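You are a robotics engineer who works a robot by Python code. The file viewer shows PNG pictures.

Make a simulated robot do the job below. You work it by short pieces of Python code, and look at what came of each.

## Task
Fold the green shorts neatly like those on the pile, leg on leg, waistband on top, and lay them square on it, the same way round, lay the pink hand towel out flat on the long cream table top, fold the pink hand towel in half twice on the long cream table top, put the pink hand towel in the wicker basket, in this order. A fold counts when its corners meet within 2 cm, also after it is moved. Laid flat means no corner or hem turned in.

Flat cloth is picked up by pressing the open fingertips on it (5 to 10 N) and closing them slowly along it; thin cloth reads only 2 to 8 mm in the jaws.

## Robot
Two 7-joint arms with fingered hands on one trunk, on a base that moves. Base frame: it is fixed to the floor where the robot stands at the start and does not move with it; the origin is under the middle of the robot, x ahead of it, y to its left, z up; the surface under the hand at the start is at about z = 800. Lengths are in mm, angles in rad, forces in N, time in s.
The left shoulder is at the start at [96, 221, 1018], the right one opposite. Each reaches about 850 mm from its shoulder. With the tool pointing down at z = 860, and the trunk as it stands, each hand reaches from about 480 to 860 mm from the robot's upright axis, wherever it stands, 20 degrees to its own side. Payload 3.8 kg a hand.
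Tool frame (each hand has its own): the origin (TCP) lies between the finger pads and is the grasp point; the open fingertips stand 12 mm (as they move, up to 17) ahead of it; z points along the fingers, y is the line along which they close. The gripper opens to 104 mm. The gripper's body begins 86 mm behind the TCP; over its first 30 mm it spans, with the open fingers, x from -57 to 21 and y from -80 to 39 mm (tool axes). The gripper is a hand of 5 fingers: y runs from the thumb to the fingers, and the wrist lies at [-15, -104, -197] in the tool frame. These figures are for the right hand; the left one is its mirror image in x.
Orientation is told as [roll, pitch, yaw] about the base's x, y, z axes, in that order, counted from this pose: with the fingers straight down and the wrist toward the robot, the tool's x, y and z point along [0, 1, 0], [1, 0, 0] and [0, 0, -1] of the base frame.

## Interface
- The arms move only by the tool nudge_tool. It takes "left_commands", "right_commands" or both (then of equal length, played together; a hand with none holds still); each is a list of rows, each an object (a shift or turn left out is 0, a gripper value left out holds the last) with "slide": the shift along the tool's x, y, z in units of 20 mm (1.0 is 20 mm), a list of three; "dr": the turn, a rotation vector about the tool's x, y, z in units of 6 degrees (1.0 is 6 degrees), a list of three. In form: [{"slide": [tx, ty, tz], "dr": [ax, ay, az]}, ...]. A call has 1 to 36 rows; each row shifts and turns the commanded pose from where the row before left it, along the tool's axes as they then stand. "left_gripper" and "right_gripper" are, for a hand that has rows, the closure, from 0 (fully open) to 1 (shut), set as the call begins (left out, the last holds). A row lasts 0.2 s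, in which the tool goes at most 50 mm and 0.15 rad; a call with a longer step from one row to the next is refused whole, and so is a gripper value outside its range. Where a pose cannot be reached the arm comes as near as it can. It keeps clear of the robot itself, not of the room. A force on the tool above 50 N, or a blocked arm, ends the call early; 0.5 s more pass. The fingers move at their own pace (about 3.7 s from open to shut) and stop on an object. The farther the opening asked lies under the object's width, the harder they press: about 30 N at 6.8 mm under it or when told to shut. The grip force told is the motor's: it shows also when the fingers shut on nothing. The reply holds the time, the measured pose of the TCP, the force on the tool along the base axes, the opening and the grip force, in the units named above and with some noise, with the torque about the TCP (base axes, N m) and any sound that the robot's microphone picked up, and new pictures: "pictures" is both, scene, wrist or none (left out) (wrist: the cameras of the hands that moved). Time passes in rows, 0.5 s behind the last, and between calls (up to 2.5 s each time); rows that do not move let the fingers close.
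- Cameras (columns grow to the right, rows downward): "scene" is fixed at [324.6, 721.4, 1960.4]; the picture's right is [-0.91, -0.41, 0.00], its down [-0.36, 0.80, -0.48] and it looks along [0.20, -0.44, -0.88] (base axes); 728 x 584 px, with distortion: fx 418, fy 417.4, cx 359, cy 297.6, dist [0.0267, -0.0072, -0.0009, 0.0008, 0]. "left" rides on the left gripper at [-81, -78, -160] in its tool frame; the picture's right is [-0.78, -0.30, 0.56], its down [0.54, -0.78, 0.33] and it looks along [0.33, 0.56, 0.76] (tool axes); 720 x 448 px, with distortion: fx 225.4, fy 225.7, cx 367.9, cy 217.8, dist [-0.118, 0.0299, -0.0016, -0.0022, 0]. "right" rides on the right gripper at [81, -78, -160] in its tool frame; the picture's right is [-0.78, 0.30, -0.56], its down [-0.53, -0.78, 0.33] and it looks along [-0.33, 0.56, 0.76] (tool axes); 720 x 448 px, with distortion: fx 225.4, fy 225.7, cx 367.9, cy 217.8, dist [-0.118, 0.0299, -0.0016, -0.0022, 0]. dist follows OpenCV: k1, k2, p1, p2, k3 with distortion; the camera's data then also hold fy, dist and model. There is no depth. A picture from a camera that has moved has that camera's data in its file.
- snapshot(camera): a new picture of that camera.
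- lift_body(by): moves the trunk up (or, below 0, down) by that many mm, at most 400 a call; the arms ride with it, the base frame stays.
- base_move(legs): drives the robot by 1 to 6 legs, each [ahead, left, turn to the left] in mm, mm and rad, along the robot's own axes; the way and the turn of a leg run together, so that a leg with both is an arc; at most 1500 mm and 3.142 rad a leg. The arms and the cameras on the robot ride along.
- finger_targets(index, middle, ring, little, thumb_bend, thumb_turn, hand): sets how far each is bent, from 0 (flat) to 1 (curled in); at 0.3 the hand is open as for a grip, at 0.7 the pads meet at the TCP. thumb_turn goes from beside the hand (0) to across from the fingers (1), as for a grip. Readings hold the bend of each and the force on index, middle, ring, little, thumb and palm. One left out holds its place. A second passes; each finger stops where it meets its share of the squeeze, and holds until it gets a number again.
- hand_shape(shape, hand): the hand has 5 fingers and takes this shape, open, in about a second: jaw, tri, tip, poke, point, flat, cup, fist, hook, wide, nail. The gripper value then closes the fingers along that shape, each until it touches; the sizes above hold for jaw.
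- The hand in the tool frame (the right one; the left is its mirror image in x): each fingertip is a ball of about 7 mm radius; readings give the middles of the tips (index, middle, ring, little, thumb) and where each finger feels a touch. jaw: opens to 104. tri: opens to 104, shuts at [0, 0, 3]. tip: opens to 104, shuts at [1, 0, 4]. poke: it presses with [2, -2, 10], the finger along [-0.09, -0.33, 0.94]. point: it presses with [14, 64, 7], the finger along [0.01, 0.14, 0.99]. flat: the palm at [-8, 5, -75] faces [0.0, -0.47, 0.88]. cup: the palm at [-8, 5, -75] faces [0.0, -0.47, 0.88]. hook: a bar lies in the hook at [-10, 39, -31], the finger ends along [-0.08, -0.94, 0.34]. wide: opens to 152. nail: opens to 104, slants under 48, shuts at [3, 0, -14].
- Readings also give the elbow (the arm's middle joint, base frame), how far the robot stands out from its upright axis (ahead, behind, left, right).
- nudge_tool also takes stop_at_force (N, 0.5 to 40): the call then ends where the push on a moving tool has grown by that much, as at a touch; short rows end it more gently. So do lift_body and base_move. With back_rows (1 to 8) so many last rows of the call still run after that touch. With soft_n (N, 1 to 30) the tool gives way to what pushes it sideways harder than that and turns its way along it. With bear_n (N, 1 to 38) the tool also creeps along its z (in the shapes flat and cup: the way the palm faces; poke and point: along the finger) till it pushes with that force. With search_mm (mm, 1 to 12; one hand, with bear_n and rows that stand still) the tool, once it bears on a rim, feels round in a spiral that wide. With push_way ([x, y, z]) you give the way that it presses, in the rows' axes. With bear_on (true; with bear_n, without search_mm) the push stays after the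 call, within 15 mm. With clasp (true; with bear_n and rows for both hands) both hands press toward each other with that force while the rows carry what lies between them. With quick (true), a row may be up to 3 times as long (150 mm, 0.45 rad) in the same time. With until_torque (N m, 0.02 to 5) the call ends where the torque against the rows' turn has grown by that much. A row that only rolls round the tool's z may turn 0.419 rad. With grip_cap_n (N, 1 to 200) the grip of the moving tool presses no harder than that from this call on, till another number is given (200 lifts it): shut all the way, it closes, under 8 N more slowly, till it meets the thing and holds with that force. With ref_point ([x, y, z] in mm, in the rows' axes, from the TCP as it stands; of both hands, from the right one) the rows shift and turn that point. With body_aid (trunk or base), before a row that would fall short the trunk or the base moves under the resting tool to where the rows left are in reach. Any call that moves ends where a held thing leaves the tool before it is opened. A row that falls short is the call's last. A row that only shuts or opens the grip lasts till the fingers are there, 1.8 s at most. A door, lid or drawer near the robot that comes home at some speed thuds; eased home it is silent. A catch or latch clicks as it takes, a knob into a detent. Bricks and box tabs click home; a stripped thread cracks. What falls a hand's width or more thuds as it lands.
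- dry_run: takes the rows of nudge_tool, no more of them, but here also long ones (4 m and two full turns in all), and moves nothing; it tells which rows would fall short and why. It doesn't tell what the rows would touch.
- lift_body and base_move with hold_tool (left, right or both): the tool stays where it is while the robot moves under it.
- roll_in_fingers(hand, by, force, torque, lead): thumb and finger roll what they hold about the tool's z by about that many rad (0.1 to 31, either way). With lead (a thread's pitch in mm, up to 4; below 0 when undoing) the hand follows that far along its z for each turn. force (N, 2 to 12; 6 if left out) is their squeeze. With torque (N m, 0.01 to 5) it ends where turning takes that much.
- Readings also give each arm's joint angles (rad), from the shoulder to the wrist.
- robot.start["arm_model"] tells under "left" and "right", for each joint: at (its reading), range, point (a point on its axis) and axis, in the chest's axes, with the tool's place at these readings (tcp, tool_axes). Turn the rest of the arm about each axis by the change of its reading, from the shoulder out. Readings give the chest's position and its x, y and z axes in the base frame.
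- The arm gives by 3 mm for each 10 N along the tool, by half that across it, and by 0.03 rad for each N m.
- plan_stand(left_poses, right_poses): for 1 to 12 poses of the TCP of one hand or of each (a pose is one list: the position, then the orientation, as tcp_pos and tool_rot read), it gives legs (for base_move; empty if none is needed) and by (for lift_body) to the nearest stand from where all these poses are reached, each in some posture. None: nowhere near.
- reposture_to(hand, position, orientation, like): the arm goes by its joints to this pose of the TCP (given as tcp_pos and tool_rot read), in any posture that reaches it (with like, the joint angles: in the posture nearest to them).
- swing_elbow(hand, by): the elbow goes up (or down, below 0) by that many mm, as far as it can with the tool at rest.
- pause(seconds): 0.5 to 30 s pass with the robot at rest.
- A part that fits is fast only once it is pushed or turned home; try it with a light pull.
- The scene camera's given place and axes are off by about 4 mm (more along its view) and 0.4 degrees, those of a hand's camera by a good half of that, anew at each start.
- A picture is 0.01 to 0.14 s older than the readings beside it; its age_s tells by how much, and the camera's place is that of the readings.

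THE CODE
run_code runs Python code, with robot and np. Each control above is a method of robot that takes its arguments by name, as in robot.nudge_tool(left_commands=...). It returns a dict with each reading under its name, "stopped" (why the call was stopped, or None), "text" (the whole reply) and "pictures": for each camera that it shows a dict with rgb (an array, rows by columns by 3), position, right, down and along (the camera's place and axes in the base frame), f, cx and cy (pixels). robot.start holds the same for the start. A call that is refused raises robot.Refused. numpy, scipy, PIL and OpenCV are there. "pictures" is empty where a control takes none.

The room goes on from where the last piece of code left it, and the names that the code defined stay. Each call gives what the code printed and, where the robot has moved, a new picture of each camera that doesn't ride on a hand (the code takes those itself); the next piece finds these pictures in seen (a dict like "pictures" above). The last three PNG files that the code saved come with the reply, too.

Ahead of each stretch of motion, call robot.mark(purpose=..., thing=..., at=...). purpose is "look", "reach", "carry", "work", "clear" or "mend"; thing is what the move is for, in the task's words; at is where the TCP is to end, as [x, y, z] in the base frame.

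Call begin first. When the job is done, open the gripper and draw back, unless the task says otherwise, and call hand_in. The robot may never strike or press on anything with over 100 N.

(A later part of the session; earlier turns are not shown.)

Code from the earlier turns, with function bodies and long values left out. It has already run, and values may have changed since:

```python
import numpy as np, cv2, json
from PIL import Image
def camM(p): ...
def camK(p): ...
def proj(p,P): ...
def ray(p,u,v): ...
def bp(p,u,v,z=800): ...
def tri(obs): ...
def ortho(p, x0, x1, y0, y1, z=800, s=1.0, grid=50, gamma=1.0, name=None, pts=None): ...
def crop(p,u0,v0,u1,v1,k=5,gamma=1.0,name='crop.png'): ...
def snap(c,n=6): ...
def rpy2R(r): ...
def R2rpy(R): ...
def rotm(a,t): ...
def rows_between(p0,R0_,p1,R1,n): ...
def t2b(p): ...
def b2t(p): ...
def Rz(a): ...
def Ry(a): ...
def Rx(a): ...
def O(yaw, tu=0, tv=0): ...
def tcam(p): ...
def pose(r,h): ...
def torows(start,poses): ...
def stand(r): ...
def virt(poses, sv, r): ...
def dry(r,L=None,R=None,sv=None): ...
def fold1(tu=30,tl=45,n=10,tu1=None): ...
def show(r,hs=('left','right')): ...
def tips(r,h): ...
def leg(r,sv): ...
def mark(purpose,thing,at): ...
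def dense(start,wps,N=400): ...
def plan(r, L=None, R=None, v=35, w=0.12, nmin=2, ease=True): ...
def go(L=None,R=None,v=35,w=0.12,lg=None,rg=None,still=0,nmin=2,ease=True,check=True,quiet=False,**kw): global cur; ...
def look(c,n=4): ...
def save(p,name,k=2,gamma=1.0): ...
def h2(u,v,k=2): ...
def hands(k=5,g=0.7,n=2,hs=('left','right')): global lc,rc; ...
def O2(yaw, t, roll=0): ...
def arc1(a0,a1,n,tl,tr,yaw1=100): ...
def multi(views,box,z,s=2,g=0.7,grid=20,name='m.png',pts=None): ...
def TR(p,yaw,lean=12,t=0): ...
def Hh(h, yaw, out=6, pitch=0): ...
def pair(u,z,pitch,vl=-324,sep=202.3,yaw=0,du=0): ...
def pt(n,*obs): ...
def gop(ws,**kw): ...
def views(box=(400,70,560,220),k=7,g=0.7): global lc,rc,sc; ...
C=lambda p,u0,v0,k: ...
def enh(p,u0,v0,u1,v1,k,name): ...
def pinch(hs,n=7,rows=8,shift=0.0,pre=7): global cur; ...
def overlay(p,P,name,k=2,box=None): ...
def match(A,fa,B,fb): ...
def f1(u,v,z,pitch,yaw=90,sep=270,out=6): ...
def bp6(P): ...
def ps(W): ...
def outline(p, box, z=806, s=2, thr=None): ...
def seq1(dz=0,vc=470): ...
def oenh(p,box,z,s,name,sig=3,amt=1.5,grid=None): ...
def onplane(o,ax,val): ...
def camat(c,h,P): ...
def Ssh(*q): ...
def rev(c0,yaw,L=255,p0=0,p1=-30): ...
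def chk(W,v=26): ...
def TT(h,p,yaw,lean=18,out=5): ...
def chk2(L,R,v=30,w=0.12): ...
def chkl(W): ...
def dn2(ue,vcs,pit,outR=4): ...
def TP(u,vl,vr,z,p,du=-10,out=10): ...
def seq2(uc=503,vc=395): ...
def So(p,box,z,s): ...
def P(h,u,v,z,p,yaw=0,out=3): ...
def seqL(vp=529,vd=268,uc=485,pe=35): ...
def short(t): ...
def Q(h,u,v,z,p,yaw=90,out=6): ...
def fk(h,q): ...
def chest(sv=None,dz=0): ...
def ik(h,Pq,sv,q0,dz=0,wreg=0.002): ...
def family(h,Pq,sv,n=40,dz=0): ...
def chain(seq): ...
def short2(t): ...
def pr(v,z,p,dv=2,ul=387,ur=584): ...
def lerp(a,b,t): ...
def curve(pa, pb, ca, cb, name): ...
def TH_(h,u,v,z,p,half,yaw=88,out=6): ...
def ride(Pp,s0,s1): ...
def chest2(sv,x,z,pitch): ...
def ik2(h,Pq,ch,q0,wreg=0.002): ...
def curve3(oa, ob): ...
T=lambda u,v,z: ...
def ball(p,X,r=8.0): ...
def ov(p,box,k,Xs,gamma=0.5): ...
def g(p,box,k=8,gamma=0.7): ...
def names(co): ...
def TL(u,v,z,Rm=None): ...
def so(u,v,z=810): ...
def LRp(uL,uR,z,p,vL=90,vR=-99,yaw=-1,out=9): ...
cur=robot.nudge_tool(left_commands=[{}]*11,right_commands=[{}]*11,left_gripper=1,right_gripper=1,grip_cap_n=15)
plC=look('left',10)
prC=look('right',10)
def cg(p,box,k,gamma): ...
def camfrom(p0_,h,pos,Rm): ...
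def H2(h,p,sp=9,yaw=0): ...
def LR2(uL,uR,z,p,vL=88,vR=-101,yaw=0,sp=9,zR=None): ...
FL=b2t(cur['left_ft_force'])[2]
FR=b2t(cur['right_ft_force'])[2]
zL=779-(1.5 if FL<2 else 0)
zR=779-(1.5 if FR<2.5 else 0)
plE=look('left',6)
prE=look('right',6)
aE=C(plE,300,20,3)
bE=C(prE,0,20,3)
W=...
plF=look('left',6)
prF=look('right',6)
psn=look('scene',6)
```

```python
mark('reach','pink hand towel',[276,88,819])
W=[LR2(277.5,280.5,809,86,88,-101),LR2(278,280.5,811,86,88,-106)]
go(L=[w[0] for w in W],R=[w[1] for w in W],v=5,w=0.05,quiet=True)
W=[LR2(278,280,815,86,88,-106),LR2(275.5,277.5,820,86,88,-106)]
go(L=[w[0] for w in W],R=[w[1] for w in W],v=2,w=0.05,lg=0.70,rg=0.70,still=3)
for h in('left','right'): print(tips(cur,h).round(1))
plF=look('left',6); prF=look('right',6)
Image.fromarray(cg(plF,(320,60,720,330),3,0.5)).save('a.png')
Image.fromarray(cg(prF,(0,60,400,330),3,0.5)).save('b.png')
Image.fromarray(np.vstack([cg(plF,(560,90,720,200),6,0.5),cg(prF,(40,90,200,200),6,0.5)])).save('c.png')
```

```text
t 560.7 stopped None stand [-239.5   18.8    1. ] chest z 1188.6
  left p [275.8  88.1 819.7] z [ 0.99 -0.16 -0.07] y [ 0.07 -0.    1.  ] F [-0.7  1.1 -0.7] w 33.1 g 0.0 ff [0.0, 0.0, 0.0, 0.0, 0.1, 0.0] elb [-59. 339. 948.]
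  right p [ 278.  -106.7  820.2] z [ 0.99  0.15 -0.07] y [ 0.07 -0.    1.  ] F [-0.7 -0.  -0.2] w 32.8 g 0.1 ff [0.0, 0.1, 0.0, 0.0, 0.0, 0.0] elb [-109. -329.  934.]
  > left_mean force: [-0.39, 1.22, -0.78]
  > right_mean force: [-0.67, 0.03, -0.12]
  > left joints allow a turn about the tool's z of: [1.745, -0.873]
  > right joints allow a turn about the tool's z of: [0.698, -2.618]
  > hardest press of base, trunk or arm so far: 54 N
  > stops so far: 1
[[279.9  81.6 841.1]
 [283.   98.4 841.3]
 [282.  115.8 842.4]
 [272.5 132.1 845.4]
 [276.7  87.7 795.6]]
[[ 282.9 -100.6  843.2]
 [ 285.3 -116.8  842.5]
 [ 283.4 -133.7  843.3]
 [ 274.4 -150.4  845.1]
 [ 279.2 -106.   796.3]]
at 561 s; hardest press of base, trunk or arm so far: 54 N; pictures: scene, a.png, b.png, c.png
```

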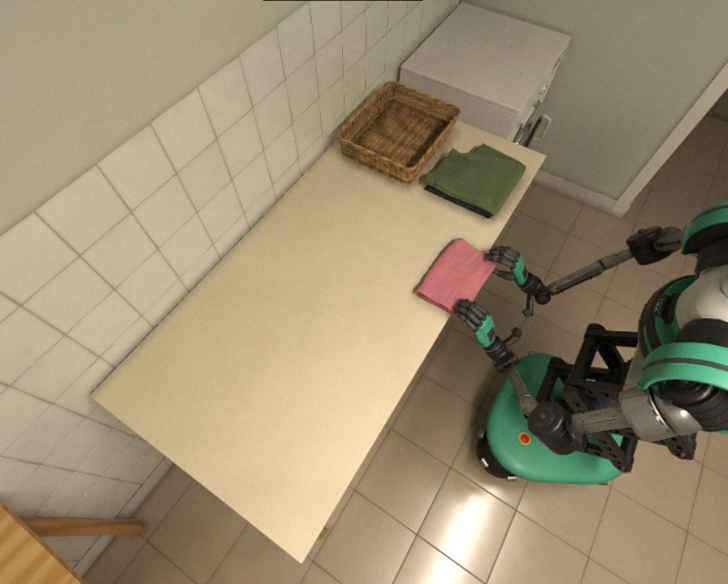

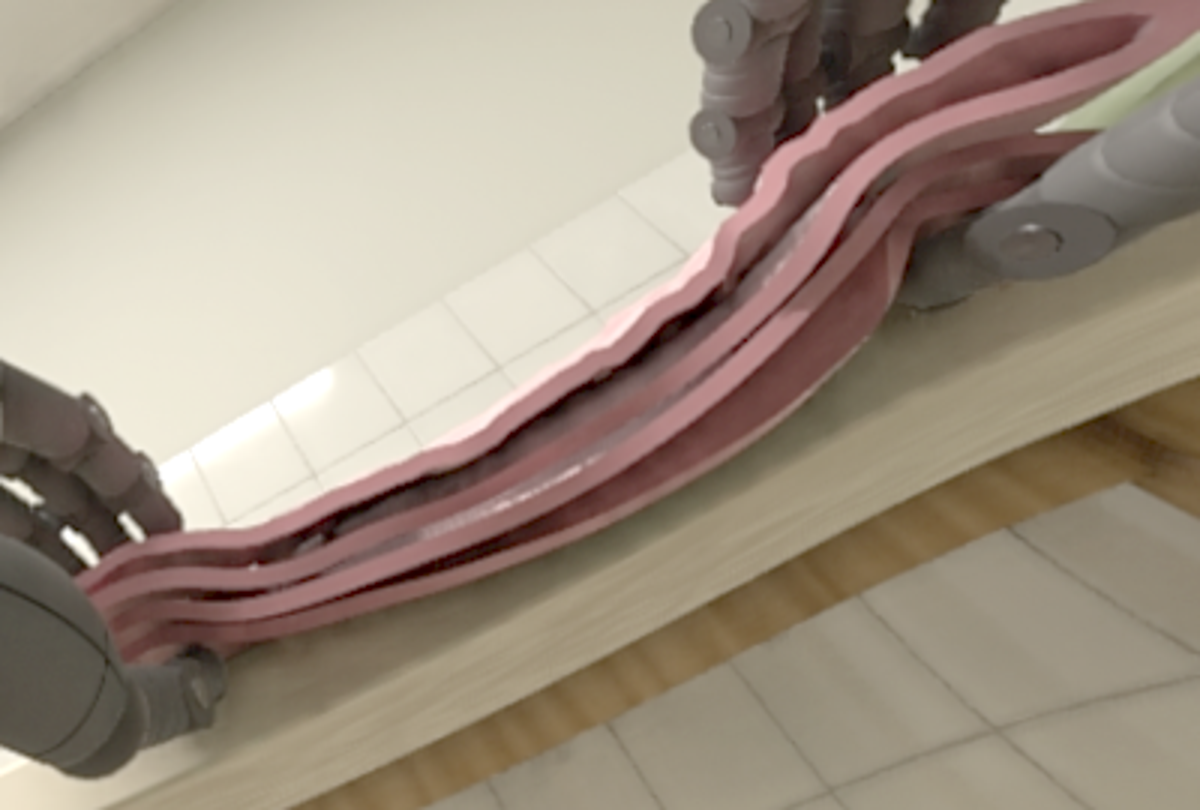

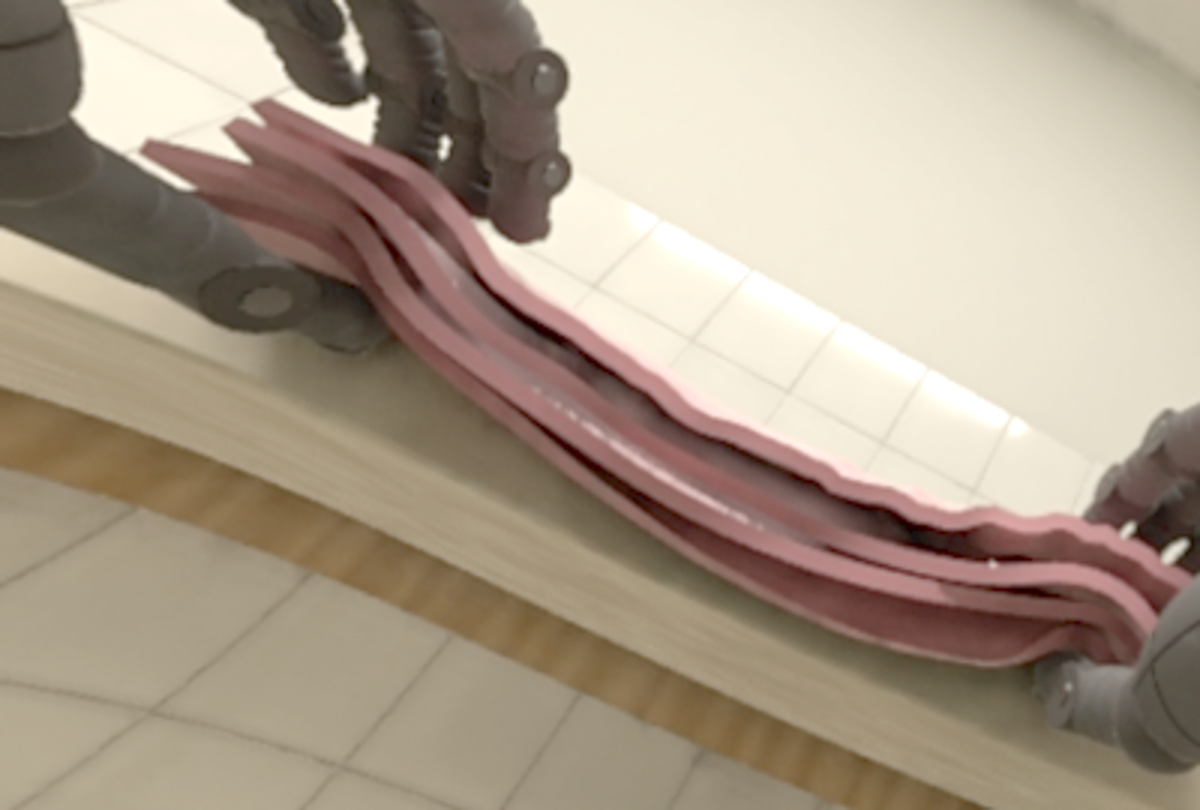

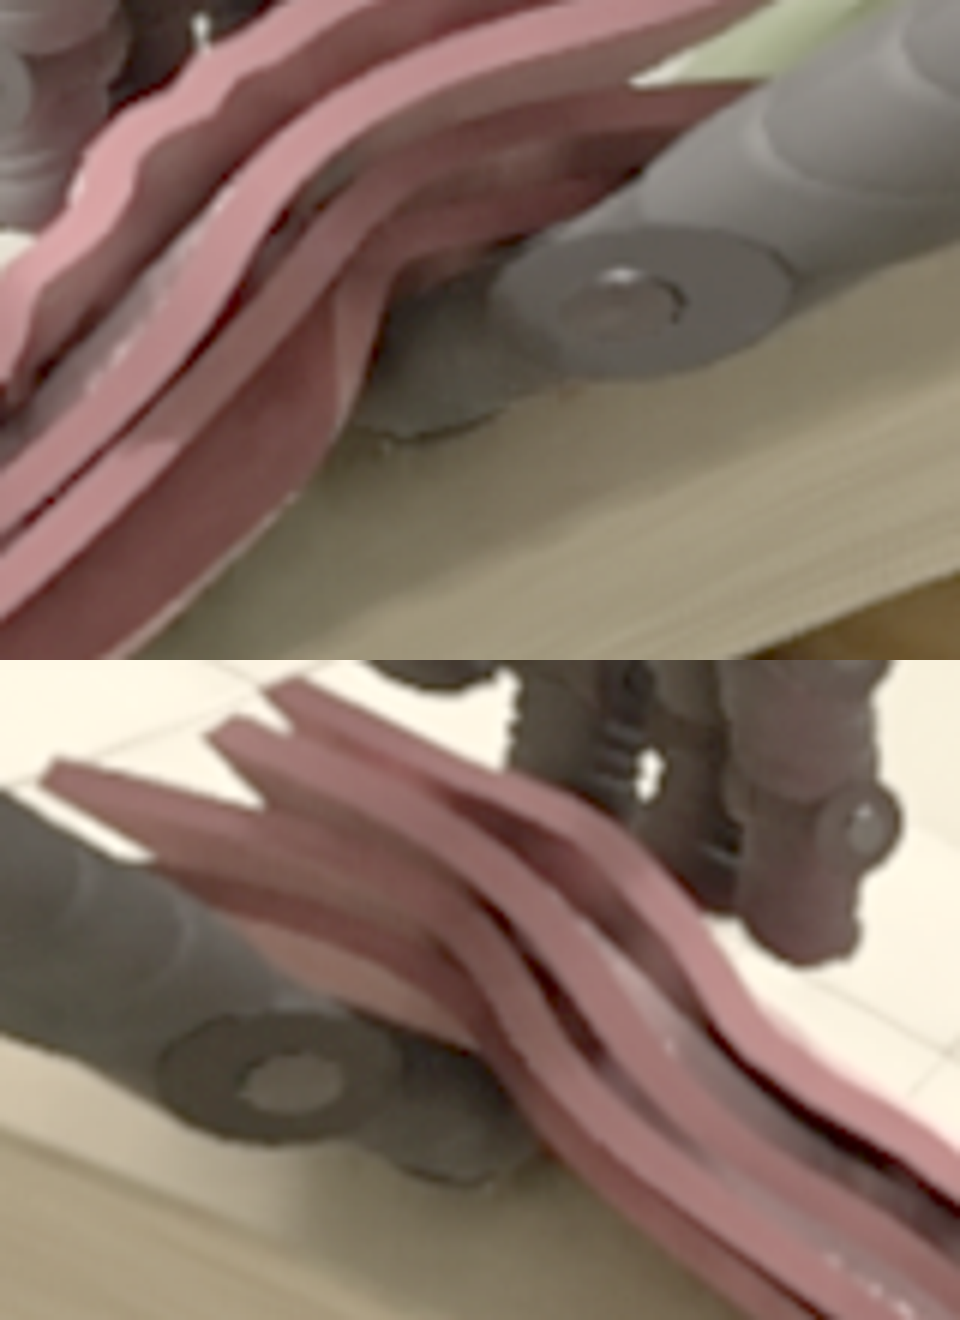

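```python
W=[LR2(275,277,816.5,86,88,-106)]
go(L=[w[0] for w in W],R=[w[1] for w in W],v=1.5,w=0.05,lg=1,rg=1,still=6,grip_cap_n=10)
for h in('left','right'): print(cur[h+'_fingertips'])
plF=look('left',6); prF=look('right',6)
Image.fromarray(cg(plF,(320,60,720,330),3,0.5)).save('a.png')
Image.fromarray(cg(prF,(0,60,400,330),3,0.5)).save('b.png')
Image.fromarray(np.vstack([cg(plF,(560,90,720,200),6,0.5),cg(prF,(40,90,200,200),6,0.5)])).save('c.png')
```

```text
t 564.9 stopped None stand [-239.5   18.8    1. ] chest z 1188.7
  left p [275.2  87.8 816.8] z [ 0.99 -0.16 -0.07] y [ 0.07 -0.    1.  ] F [-0.6  1.2  0. ] w 0.0 g 9.8 ff [0.0, 0.1, 0.0, 0.1, 0.1, 0.0] elb [-60. 337. 947.]
  right p [ 276.7 -105.4  817.2] z [ 0.98  0.16 -0.07] y [0.07 0.   1.  ] F [-0.5 -0.3  1.5] w 0.0 g 10.0 ff [0.0, 0.0, 0.0, 0.0, 0.1, 0.0] elb [-109. -327.  934.]
  > left_mean force: [-0.54, 1.29, 0.18]
  > right_mean force: [-0.63, 0.01, 1.56]
  > left joints allow a turn about the tool's z of: [1.745, -0.873]
  > right joints allow a turn about the tool's z of: [0.698, -2.618]
  > hardest press of base, trunk or arm so far: 54 N
  > stops so far: 1
[[-8.2, 4.7, 4.6], [11.7, 4.9, 5.1], [27.8, 0.8, 1.0], [43.1, 1.8, -12.6], [-0.1, -18.1, 3.5]]
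[[7.2, 7.3, 5.5], [-11.0, 5.2, 5.9], [-27.7, 0.8, 0.7], [-42.3, 2.0, -11.7], [-1.1, -15.6, 4.3]]
at 565 s; hardest press of base, trunk or arm so far: 54 N; pictures: scene, a.png, b.png, c.png
```

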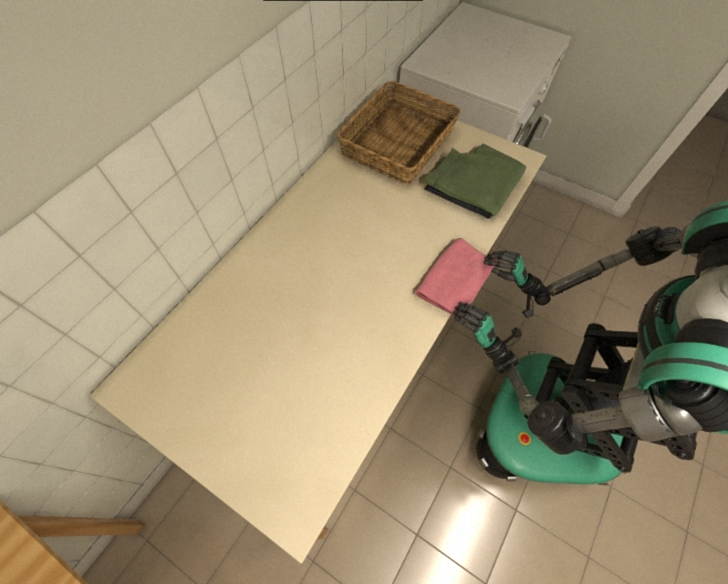

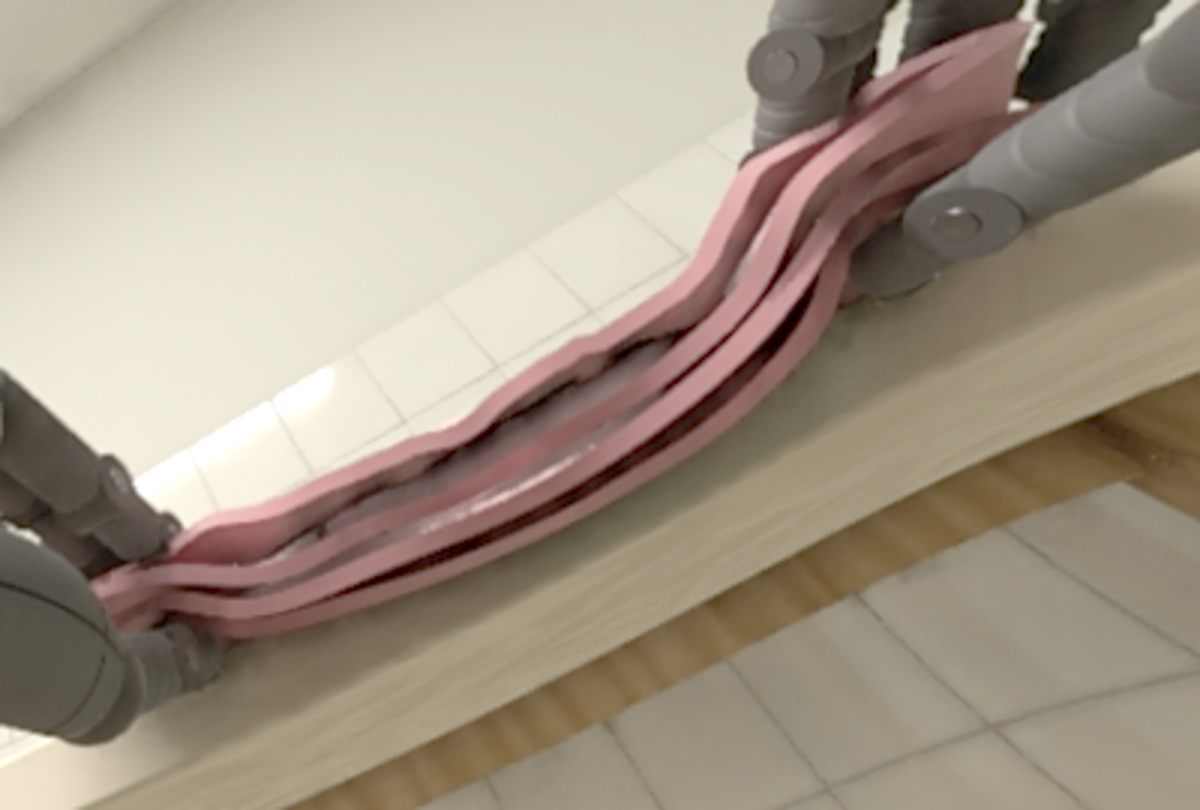

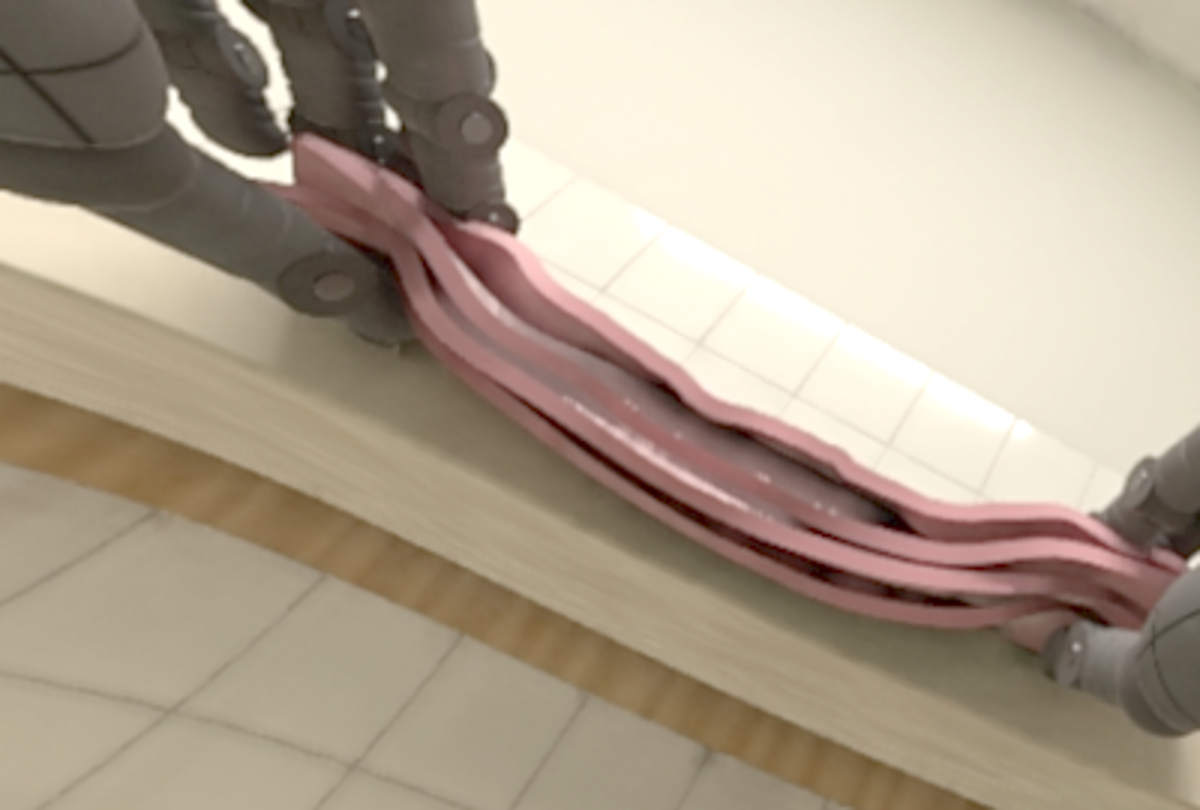

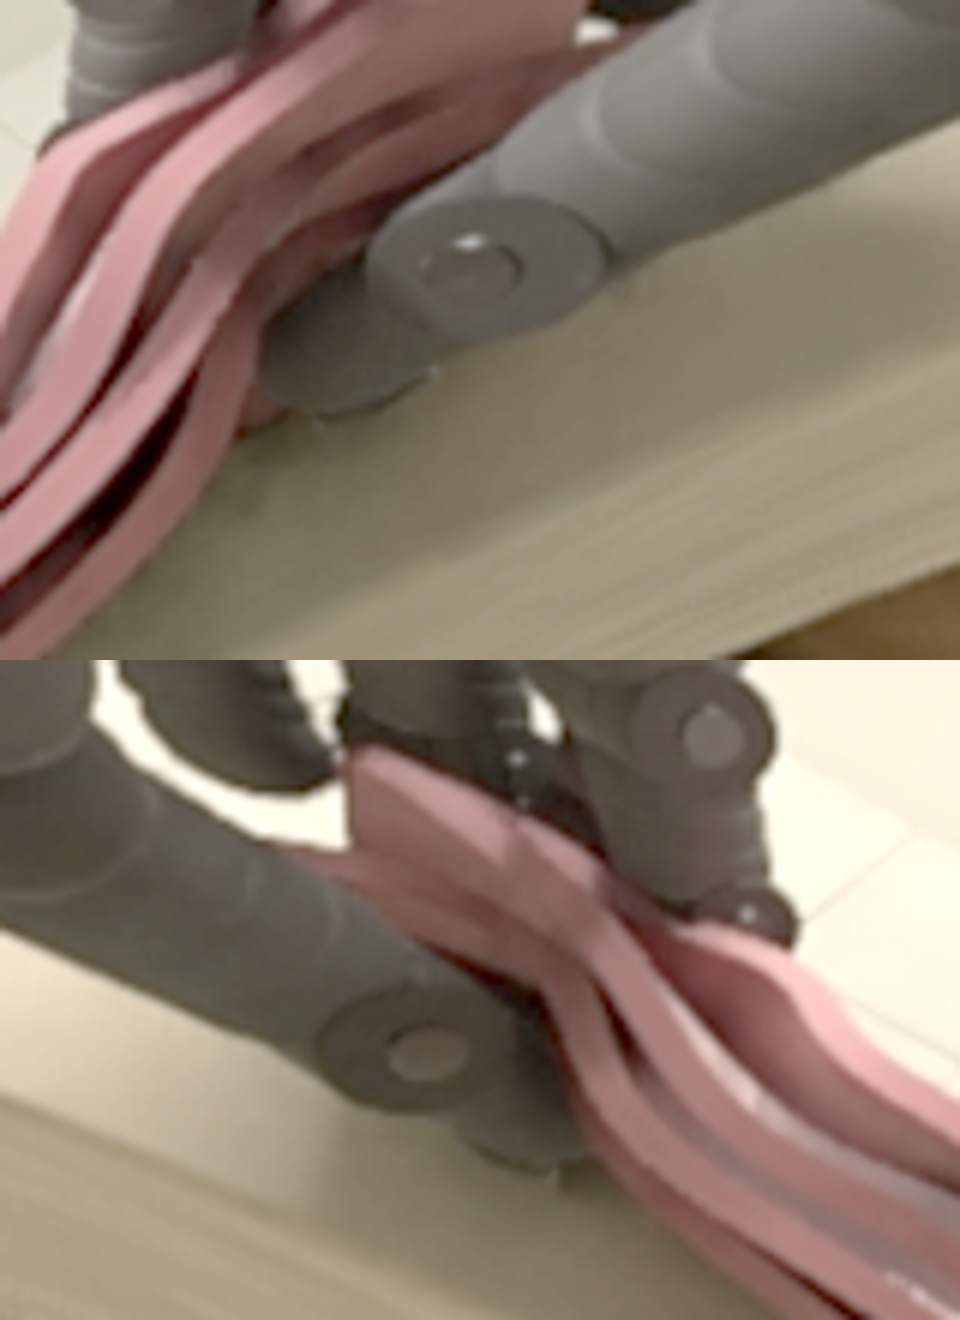

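```python
def PK(u,v,z,p,sep=197,yaw=0):
    d=Rz(yaw)@np.array([0,sep/2,0.]); c=np.array([u,v,z],float)
    return ((c+d,H2('left',p,9,yaw)),(c-d,H2('right',p,9,yaw)))
LIFT=[PK(278,-9,835,82,195),PK(296,-9,875,68),PK(340,-7,935,48),PK(390,-4,985,36),PK(405,0,1030,32),PK(420,8,1110,32)]
print(chk(LIFT,22))
s0=stand(cur)
for u0 in (35,48):
    sv=(u0,-425,0)
    for pp,us in ((32,905),(38,905),(32,885)):
        LAND=[PK(700,-435,1110,32),PK(us,-435,1090,pp),PK(us,-435,975,pp),PK(us-25,-435,935,pp),PK(us-65,-435,893,28),PK(us-100,-435,862,22),PK(us-120,-435,848,18)]
        print(u0,pp,us,chain([(w_,s0) for w_ in LIFT]+[(w_,sv) for w_ in LAND]))
Image.fromarray(psn['rgb'][60:330,380:728]).resize((1392,1080),Image.BICUBIC).save('s.png')
```

```text
every row is in reach
35 32 905 left hand would fall short: row 8, 9, 10 (row 8: the arm is stretched; short by 21.0 mm and 0.0 rad; another posture of the arm reaches the last pose; with body_aid the robot looks for a place from wh | right hand would fall short: row 8, 9, 10 (row 8: the arm is stretched; short by 20.0 mm and 0.0 rad; another posture of the arm reaches the last pose; with body_aid the robot looks for a place from w
35 38 905 left hand would fall short: row 8, 9, 10 (row 8: the arm is stretched; short by 11.0 mm and 0.0 rad; another posture of the arm reaches the last pose; with body_aid the robot looks for a place from wh | right hand would fall short: row 8, 9, 10 (row 8: the arm is stretched; short by 10.0 mm and 0.0 rad; another posture of the arm reaches the last pose; with body_aid the robot looks for a place from w
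35 32 885 left hand would fall short: row 9, 10, 11, 12, 13 (row 9: the arm is stretched; short by 57.0 mm and 0.0 rad; another posture of the arm reaches the last pose; with body_aid the robot looks for a plac | right hand would fall short: row 9 (row 9: the arm is stretched; short by 56.0 mm and 0.0 rad; another posture of the arm reaches the last pose; with body_aid the robot looks for a place from which th
48 32 905 left hand would fall short: row 8, 9 (row 8: the arm is stretched; short by 8.0 mm and 0.0 rad; another posture of the arm reaches the last pose; with body_aid the robot looks for a place from which t | right hand would fall short: row 8, 9 (row 8: the arm is stretched; short by 7.0 mm and 0.0 rad; another posture of the arm reaches the last pose; with body_aid the robot looks for a place from which 
48 38 905 left hand would fall short: row 9 (row 9: the arm is stretched; short by 47.0 mm and 0.0 rad; another posture of the arm reaches the last pose; with body_aid the robot looks for a place from which the | right hand would fall short: row 9 (row 9: the arm is stretched; short by 39.0 mm and 0.0 rad; another posture of the arm reaches the last pose; with body_aid the robot looks for a place from which th
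48 32 885 every row is in reach
at 565 s; hardest press of base, trunk or arm so far: 54 N; pictures: scene, s.png
```

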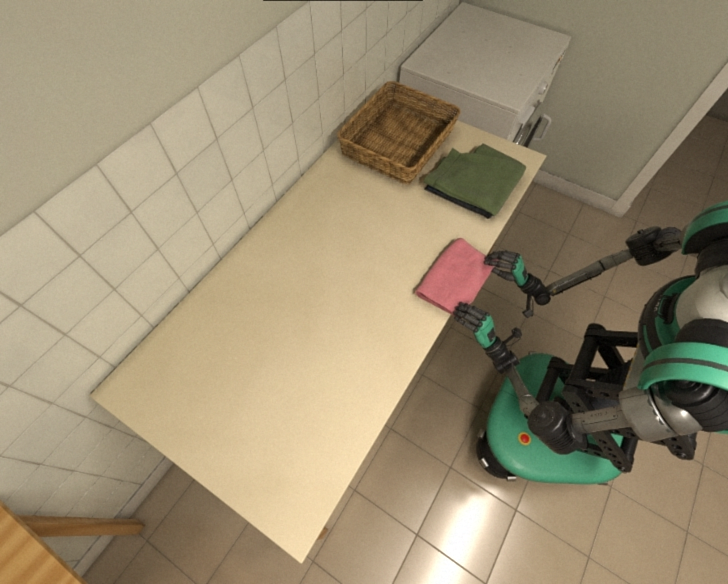

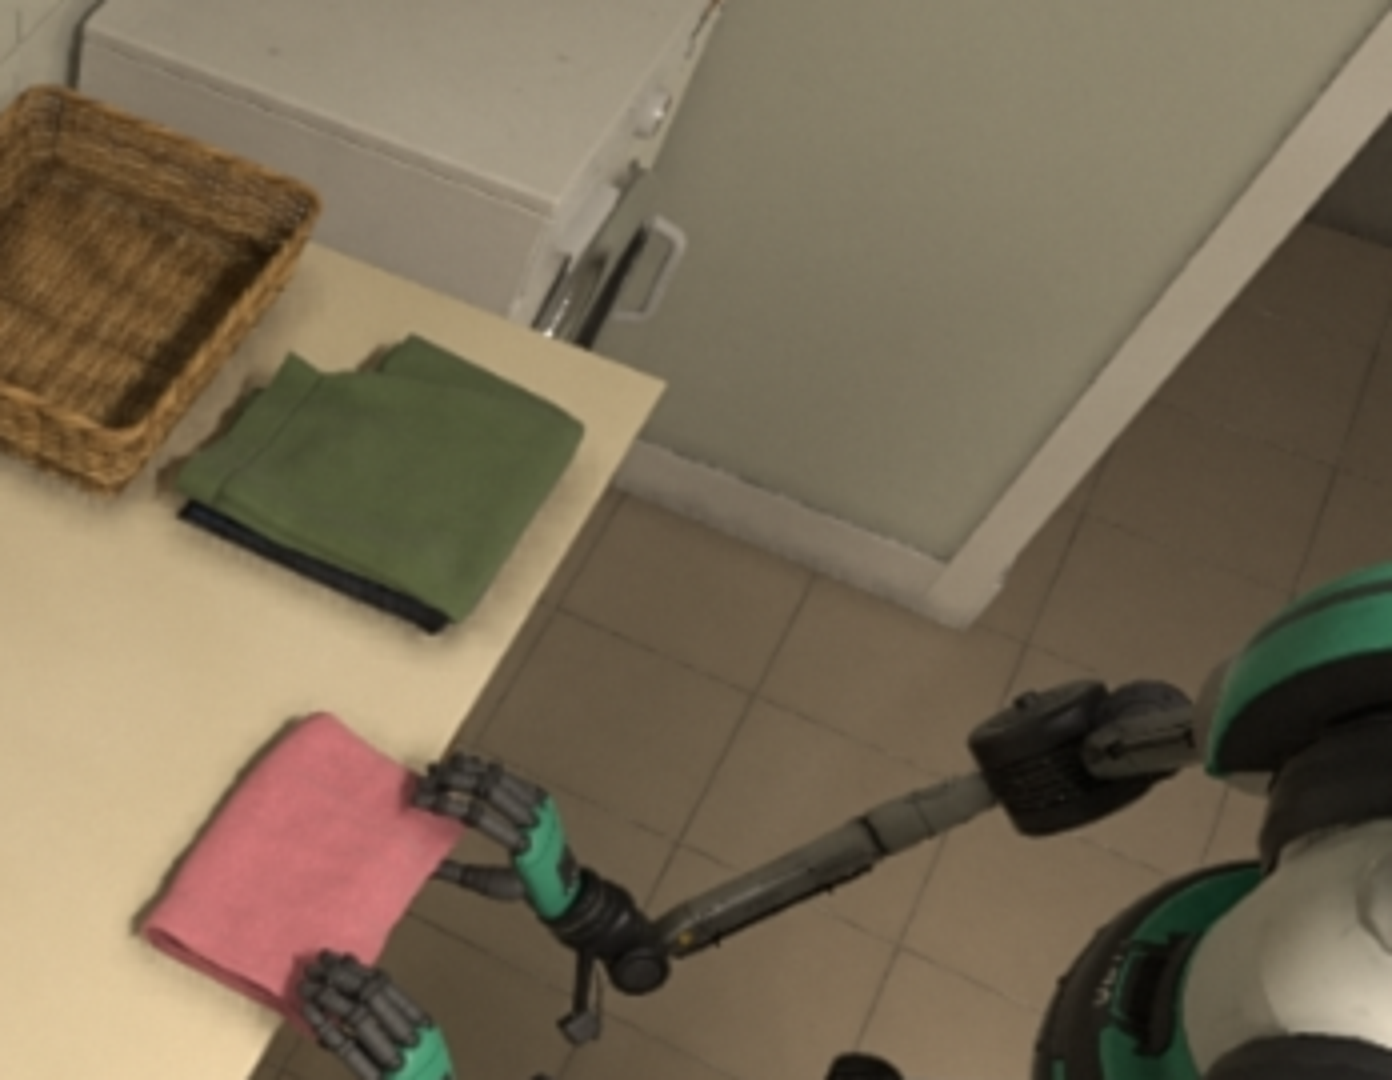

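```python
q0={h:np.array(cur[h+'_joint angles']) for h in('left','right')}
def sim(seq,show_=True):
    q=dict(q0); out=[]
    for w_,sv,cz in seq:
        f_=(1189-cz)/159; ch=chest2(sv,2.8+f_*54.9,cz,5.8+f_*11.75); row=[]
        for h,P_ in zip(('left','right'),w_):
            q[h],e,el=ik2(h,P_,ch,q[h]); row+=[round(e,3),round(q[h][3],2),el.round(0)]
        out.append(row)
    return out
for u0,cz in ((20,1070),(20,1040),(35,1070),(35,1100)):
    sv=(u0,-425,0); pp=32; us=905
    LAND=[PK(800,-435,1000,32),PK(us,-435,990,pp),PK(us,-435,970,pp),PK(us-25,-435,935,pp),PK(us-65,-435,893,28),PK(us-100,-435,862,22),PK(us-120,-435,848,18),PK(us-130,-435,960,12)]
    r2=sim([(w_,s0,1189) for w_ in LIFT]+[(PK(800,-435,1110,32),sv,1189)]+[(w_,sv,cz) for w_ in LAND])
    print(u0,cz)
    for x_ in r2[5:]: print('   ',x_)
print(ps([PK(905,-435,970,32),PK(785,-435,848,18)]))
```

```text
20 1070
    [np.float64(0.0), np.float64(1.76), array([  36.,  410., 1149.]), np.float64(0.0), np.float64(1.82), array([  31., -376., 1111.])]
    [np.float64(0.0), np.float64(1.14), array([ 340., -110., 1162.]), np.float64(0.0), np.float64(1.15), array([ 335., -741., 1135.])]
    [np.float64(0.0), np.float64(1.38), array([ 367.,  -82., 1029.]), np.float64(0.0), np.float64(1.39), array([ 362., -767.,  998.])]
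    [np.float64(0.0), np.float64(0.4), array([ 396., -216., 1063.]), np.float64(0.0), np.float64(0.46), array([ 396., -648., 1053.])]
    [np.float64(0.0), np.float64(0.43), array([ 396., -212., 1053.]), np.float64(0.0), np.float64(0.48), array([ 395., -651., 1042.])]
    [np.float64(0.0), np.float64(0.81), array([ 389., -160., 1012.]), np.float64(0.0), np.float64(0.83), array([ 385., -694.,  996.])]
    [np.float64(0.0), np.float64(1.07), array([ 375., -125.,  984.]), np.float64(0.0), np.float64(1.09), array([ 367., -727.,  964.])]
    [np.float64(0.0), np.float64(1.21), array([ 365., -106.,  973.]), np.float64(0.0), np.float64(1.23), array([ 356., -744.,  950.])]
    [np.float64(0.0), np.float64(1.27), array([361., -98., 969.]), np.float64(0.0), np.float64(1.29), array([ 351., -752.,  946.])]
    [np.float64(0.0), np.float64(1.23), array([ 378., -109., 1024.]), np.float64(0.0), np.float64(1.24), array([ 374., -740., 1002.])]
20 1040
    [np.float64(0.0), np.float64(1.76), array([  36.,  410., 1149.]), np.float64(0.0), np.float64(1.82), array([  31., -376., 1111.])]
    [np.float64(0.0), np.float64(1.14), array([ 340., -110., 1162.]), np.float64(0.0), np.float64(1.15), array([ 335., -741., 1135.])]
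    [np.float64(0.0), np.float64(1.41), array([ 377.,  -79., 1009.]), np.float64(0.0), np.float64(1.43), array([ 374., -769.,  977.])]
    [np.float64(0.0), np.float64(0.56), array([ 405., -194., 1038.]), np.float64(0.0), np.float64(0.6), array([ 405., -665., 1025.])]
    [np.float64(0.0), np.float64(0.59), array([ 405., -189., 1027.]), np.float64(0.0), np.float64(0.63), array([ 404., -669., 1013.])]
    [np.float64(0.0), np.float64(0.9), array([ 398., -146.,  993.]), np.float64(0.0), np.float64(0.93), array([ 394., -707.,  973.])]
    [np.float64(0.0), np.float64(1.15), array([ 384., -113.,  968.]), np.float64(0.0), np.float64(1.17), array([ 378., -738.,  943.])]
    [np.float64(0.0), np.float64(1.29), array([375., -95., 957.]), np.float64(0.0), np.float64(1.31), array([ 367., -755.,  931.])]
    [np.float64(0.0), np.float64(1.35), array([371., -87., 955.]), np.float64(0.0), np.float64(1.36), array([ 362., -762.,  927.])]
    [np.float64(0.0), np.float64(1.26), array([ 388., -104., 1011.]), np.float64(0.0), np.float64(1.27), array([ 385., -745.,  986.])]
35 1070
    [np.float64(0.0), np.float64(1.76), array([  36.,  410., 1149.]), np.float64(0.0), np.float64(1.82), array([  31., -376., 1111.])]
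    [np.float64(0.0), np.float64(1.24), array([ 349.,  -97., 1160.]), np.float64(0.0), np.float64(1.25), array([ 345., -754., 1130.])]
    [np.float64(0.0), np.float64(1.46), array([ 377.,  -72., 1027.]), np.float64(0.0), np.float64(1.48), array([ 372., -777.,  994.])]
    [np.float64(0.0), np.float64(0.68), array([ 409., -176., 1050.]), np.float64(0.0), np.float64(0.71), array([ 408., -681., 1035.])]
    [np.float64(0.0), np.float64(0.69), array([ 409., -174., 1041.]), np.float64(0.0), np.float64(0.72), array([ 406., -682., 1025.])]
    [np.float64(0.0), np.float64(0.95), array([ 399., -139., 1010.]), np.float64(0.0), np.float64(0.97), array([ 394., -714.,  989.])]
    [np.float64(0.0), np.float64(1.18), array([ 385., -108.,  988.]), np.float64(0.0), np.float64(1.19), array([ 376., -743.,  962.])]
    [np.float64(0.0), np.float64(1.3), array([375., -91., 978.]), np.float64(0.0), np.float64(1.32), array([ 365., -759.,  951.])]
    [np.float64(0.0), np.float64(1.36), array([371., -83., 976.]), np.float64(0.0), np.float64(1.38), array([ 360., -766.,  948.])]
    [np.float64(0.0), np.float64(1.32), array([ 388.,  -94., 1029.]), np.float64(0.0), np.float64(1.33), array([ 384., -755., 1002.])]
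35 1100
    [np.float64(0.0), np.float64(1.76), array([  36.,  410., 1149.]), np.float64(0.0), np.float64(1.82), array([  31., -376., 1111.])]
    [np.float64(0.0), np.float64(1.24), array([ 349.,  -97., 1160.]), np.float64(0.0), np.float64(1.25), array([ 345., -754., 1130.])]
    [np.float64(0.0), np.float64(1.42), array([ 368.,  -76., 1048.]), np.float64(0.0), np.float64(1.43), array([ 360., -774., 1015.])]
    [np.float64(0.0), np.float64(0.54), array([ 400., -195., 1074.]), np.float64(0.0), np.float64(0.58), array([ 399., -665., 1062.])]
    [np.float64(0.0), np.float64(0.54), array([ 400., -195., 1065.]), np.float64(0.0), np.float64(0.58), array([ 398., -665., 1053.])]
    [np.float64(0.0), np.float64(0.84), array([ 390., -154., 1031.]), np.float64(0.0), np.float64(0.86), array([ 385., -701., 1013.])]
    [np.float64(0.0), np.float64(1.08), array([ 375., -121., 1006.]), np.float64(0.0), np.float64(1.1), array([ 367., -731.,  984.])]
    [np.float64(0.0), np.float64(1.21), array([ 366., -103.,  996.]), np.float64(0.0), np.float64(1.23), array([ 355., -748.,  972.])]
    [np.float64(0.0), np.float64(1.27), array([361., -95., 994.]), np.float64(0.0), np.float64(1.29), array([ 350., -756.,  968.])]
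    [np.float64(0.0), np.float64(1.28), array([ 378.,  -99., 1045.]), np.float64(0.0), np.float64(1.29), array([ 372., -750., 1020.])]
{'stopped': None, 'text': 'legs: [[375.0, -375.0, 0.0]]\nby: -100.0', 'legs': [[375.0, -375.0, 0.0]], 'by': -100.0, 'pictures': {}}
at 565 s; hardest press of base, trunk or arm so far: 54 N; pictures: scene
```

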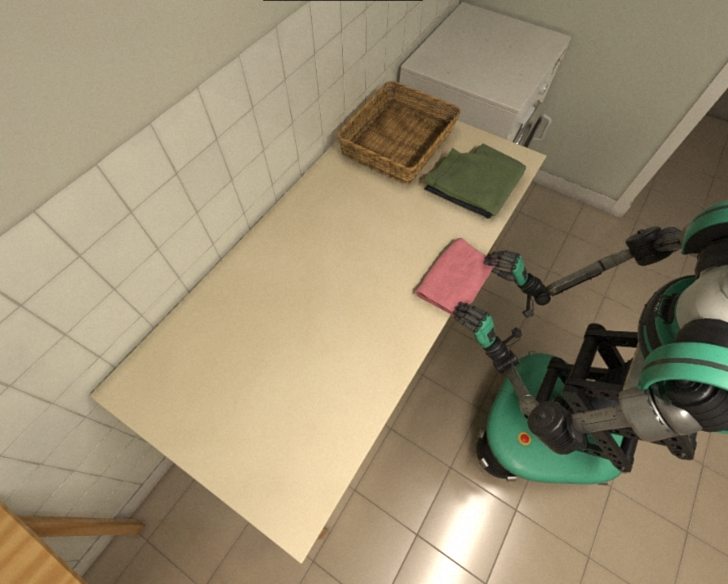

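```python
print('washer corner',onplane((psn,518.7,112.5),1,-720),onplane((psn,518.7,112.5),2,850))
LIFT=[PK(278,-9,835,82,195),PK(296,-9,875,68),PK(340,-7,935,48),PK(388,-4,985,36),PK(410,2,1040,32),PK(440,18,1110,32)]
print(chk(LIFT,17))
mark('carry','pink hand towel',LIFT[-1][0][0])
go(L=[w[0] for w in LIFT],R=[w[1] for w in LIFT],v=17,w=0.08,still=2)
for h in('left','right'): print(cur[h+'_fingertips'])
plG=look('left',4); prG=look('right',4)
Image.fromarray(plG['rgb']).resize((1440,896),Image.BICUBIC).save('l.png'); Image.fromarray(prG['rgb']).resize((1440,896),Image.BICUBIC).save('r.png')
```

```text
washer corner [ 446.5 -720.   909.9] [ 459.6 -804.4  850. ]
every row is in reach
t 570.0 stopped None stand [-239.5   18.8    1. ] chest z 1189.3
  left p [ 440.1  118.8 1109. ] z [ 0.52 -0.16 -0.84] y [0.85 0.   0.53] F [ 0.1  0.  -1. ] w 0.0 g 9.9 ff [0.0, 0.0, 0.1, 0.1, 0.0, 0.1] elb [  37.  404. 1135.]
  right p [ 441.3  -81.2 1109.3] z [ 0.52  0.16 -0.84] y [0.85 0.   0.53] F [-0.4  0.6 -0.7] w 0.0 g 9.9 ff [0.1, 0.0, 0.0, 0.1, 0.0, 0.1] elb [  41. -348. 1090.]
  > left_mean force: [0.31, 0.02, -0.78]
  > right_mean force: [-0.33, 0.6, -0.46]
  > left joints allow a turn about the tool's z of: [2.269, -2.269]
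  > right joints allow a turn about the tool's z of: [1.745, -2.269]
  > hardest press of base, trunk or arm so far: 54 N
  > stops so far: 1
[[-8.3, 1.8, 4.3], [11.3, 2.0, 5.0], [27.6, -0.2, 1.1], [43.1, 1.8, -12.6], [-0.4, -20.2, 5.0]]
[[6.5, 6.1, 5.2], [-10.6, 4.1, 5.8], [-27.8, -0.4, 0.7], [-42.3, 2.0, -11.7], [0.3, -16.8, 5.7]]
at 571 s; hardest press of base, trunk or arm so far: 54 N; pictures: scene, l.png, r.png
```

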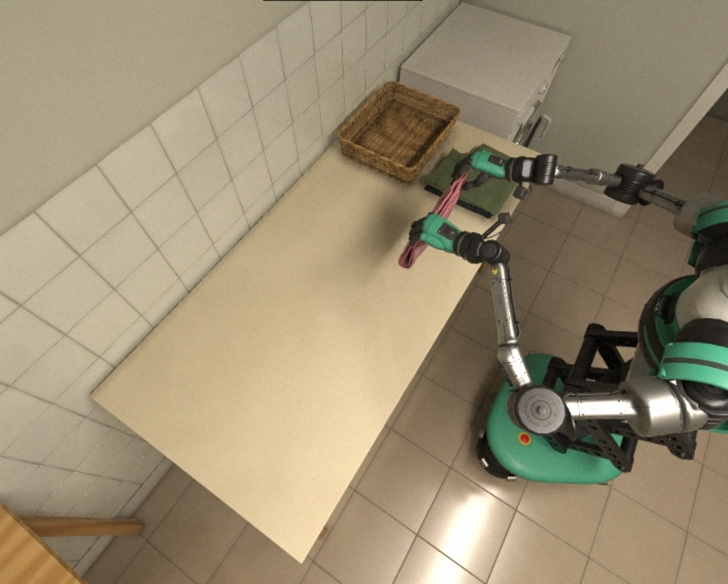

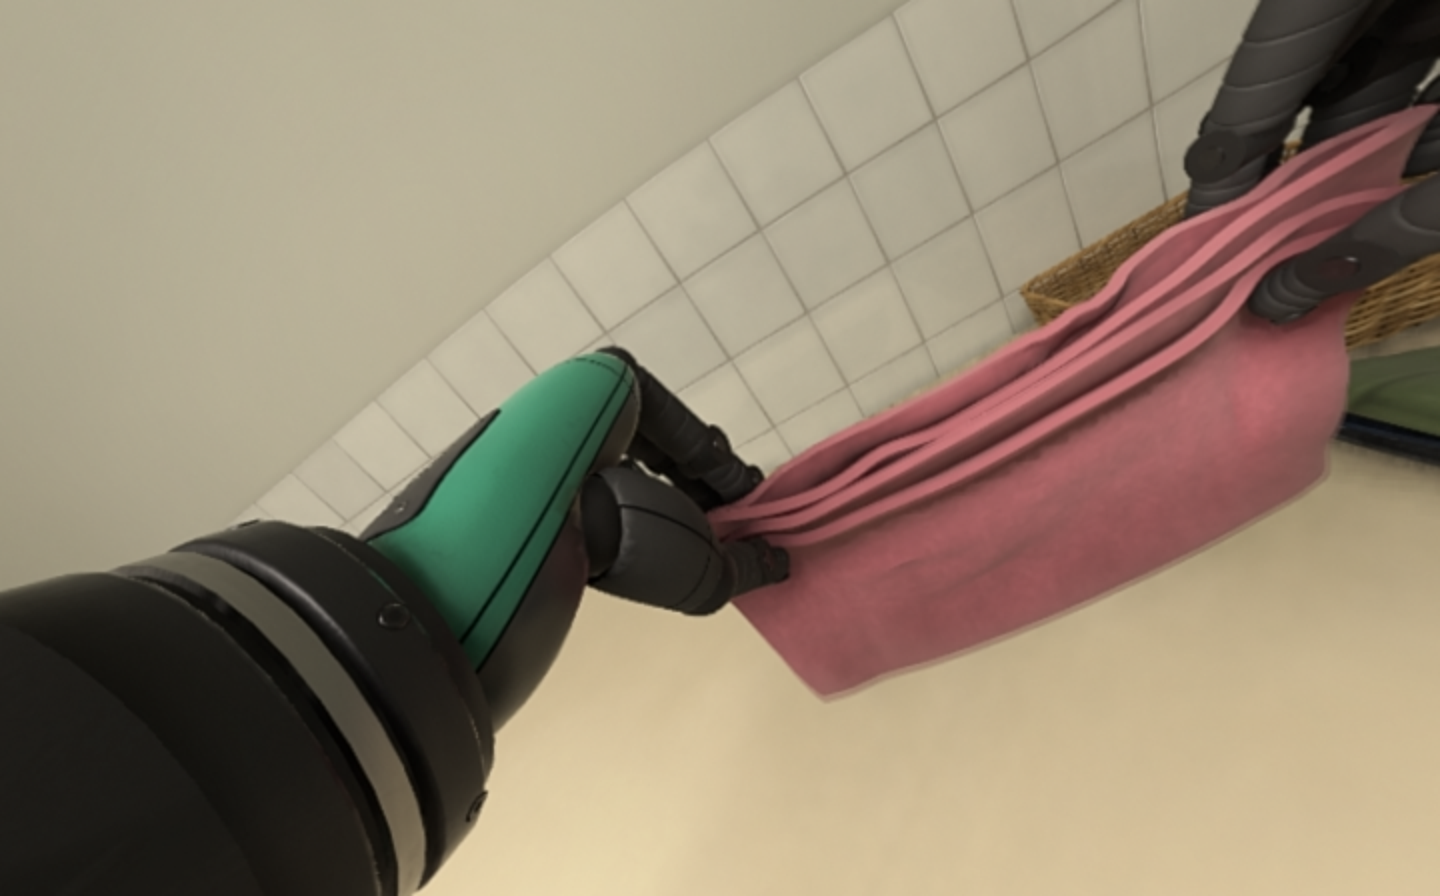

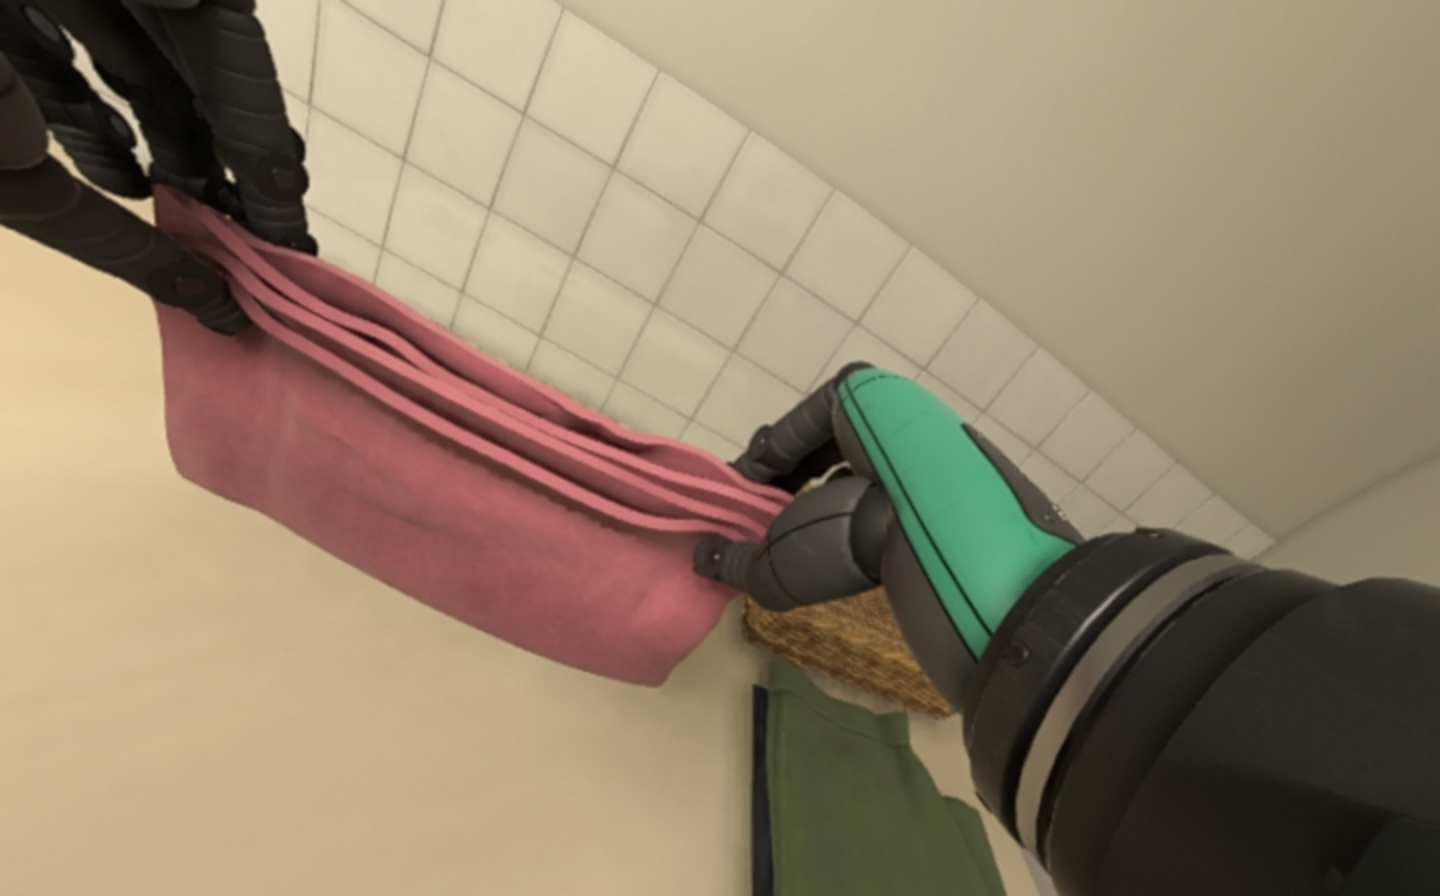

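```python
print(onplane((prC,345.5,414),2,0), onplane((plC,355,430),2,0), onplane((plC,298,433),2,0))
Image.fromarray(prC['rgb'][250:448,280:560]).resize((1120,792),Image.BICUBIC).save('a.png')
print(cur['stands out'])
psn=look('scene',4)
ortho_=oenh(psn,(-700,500,-1300,500),0,0.6,'s.png',grid=100,amt=0.3)
```

```text
[ 992.9 -669.9    0. ] [951.7 808.7   0. ] [ 947.1 1181.2    0. ]
[710.0, 320.0, 460.0, 450.0]
at 571 s; hardest press of base, trunk or arm so far: 54 N; pictures: a.png, s.png
```

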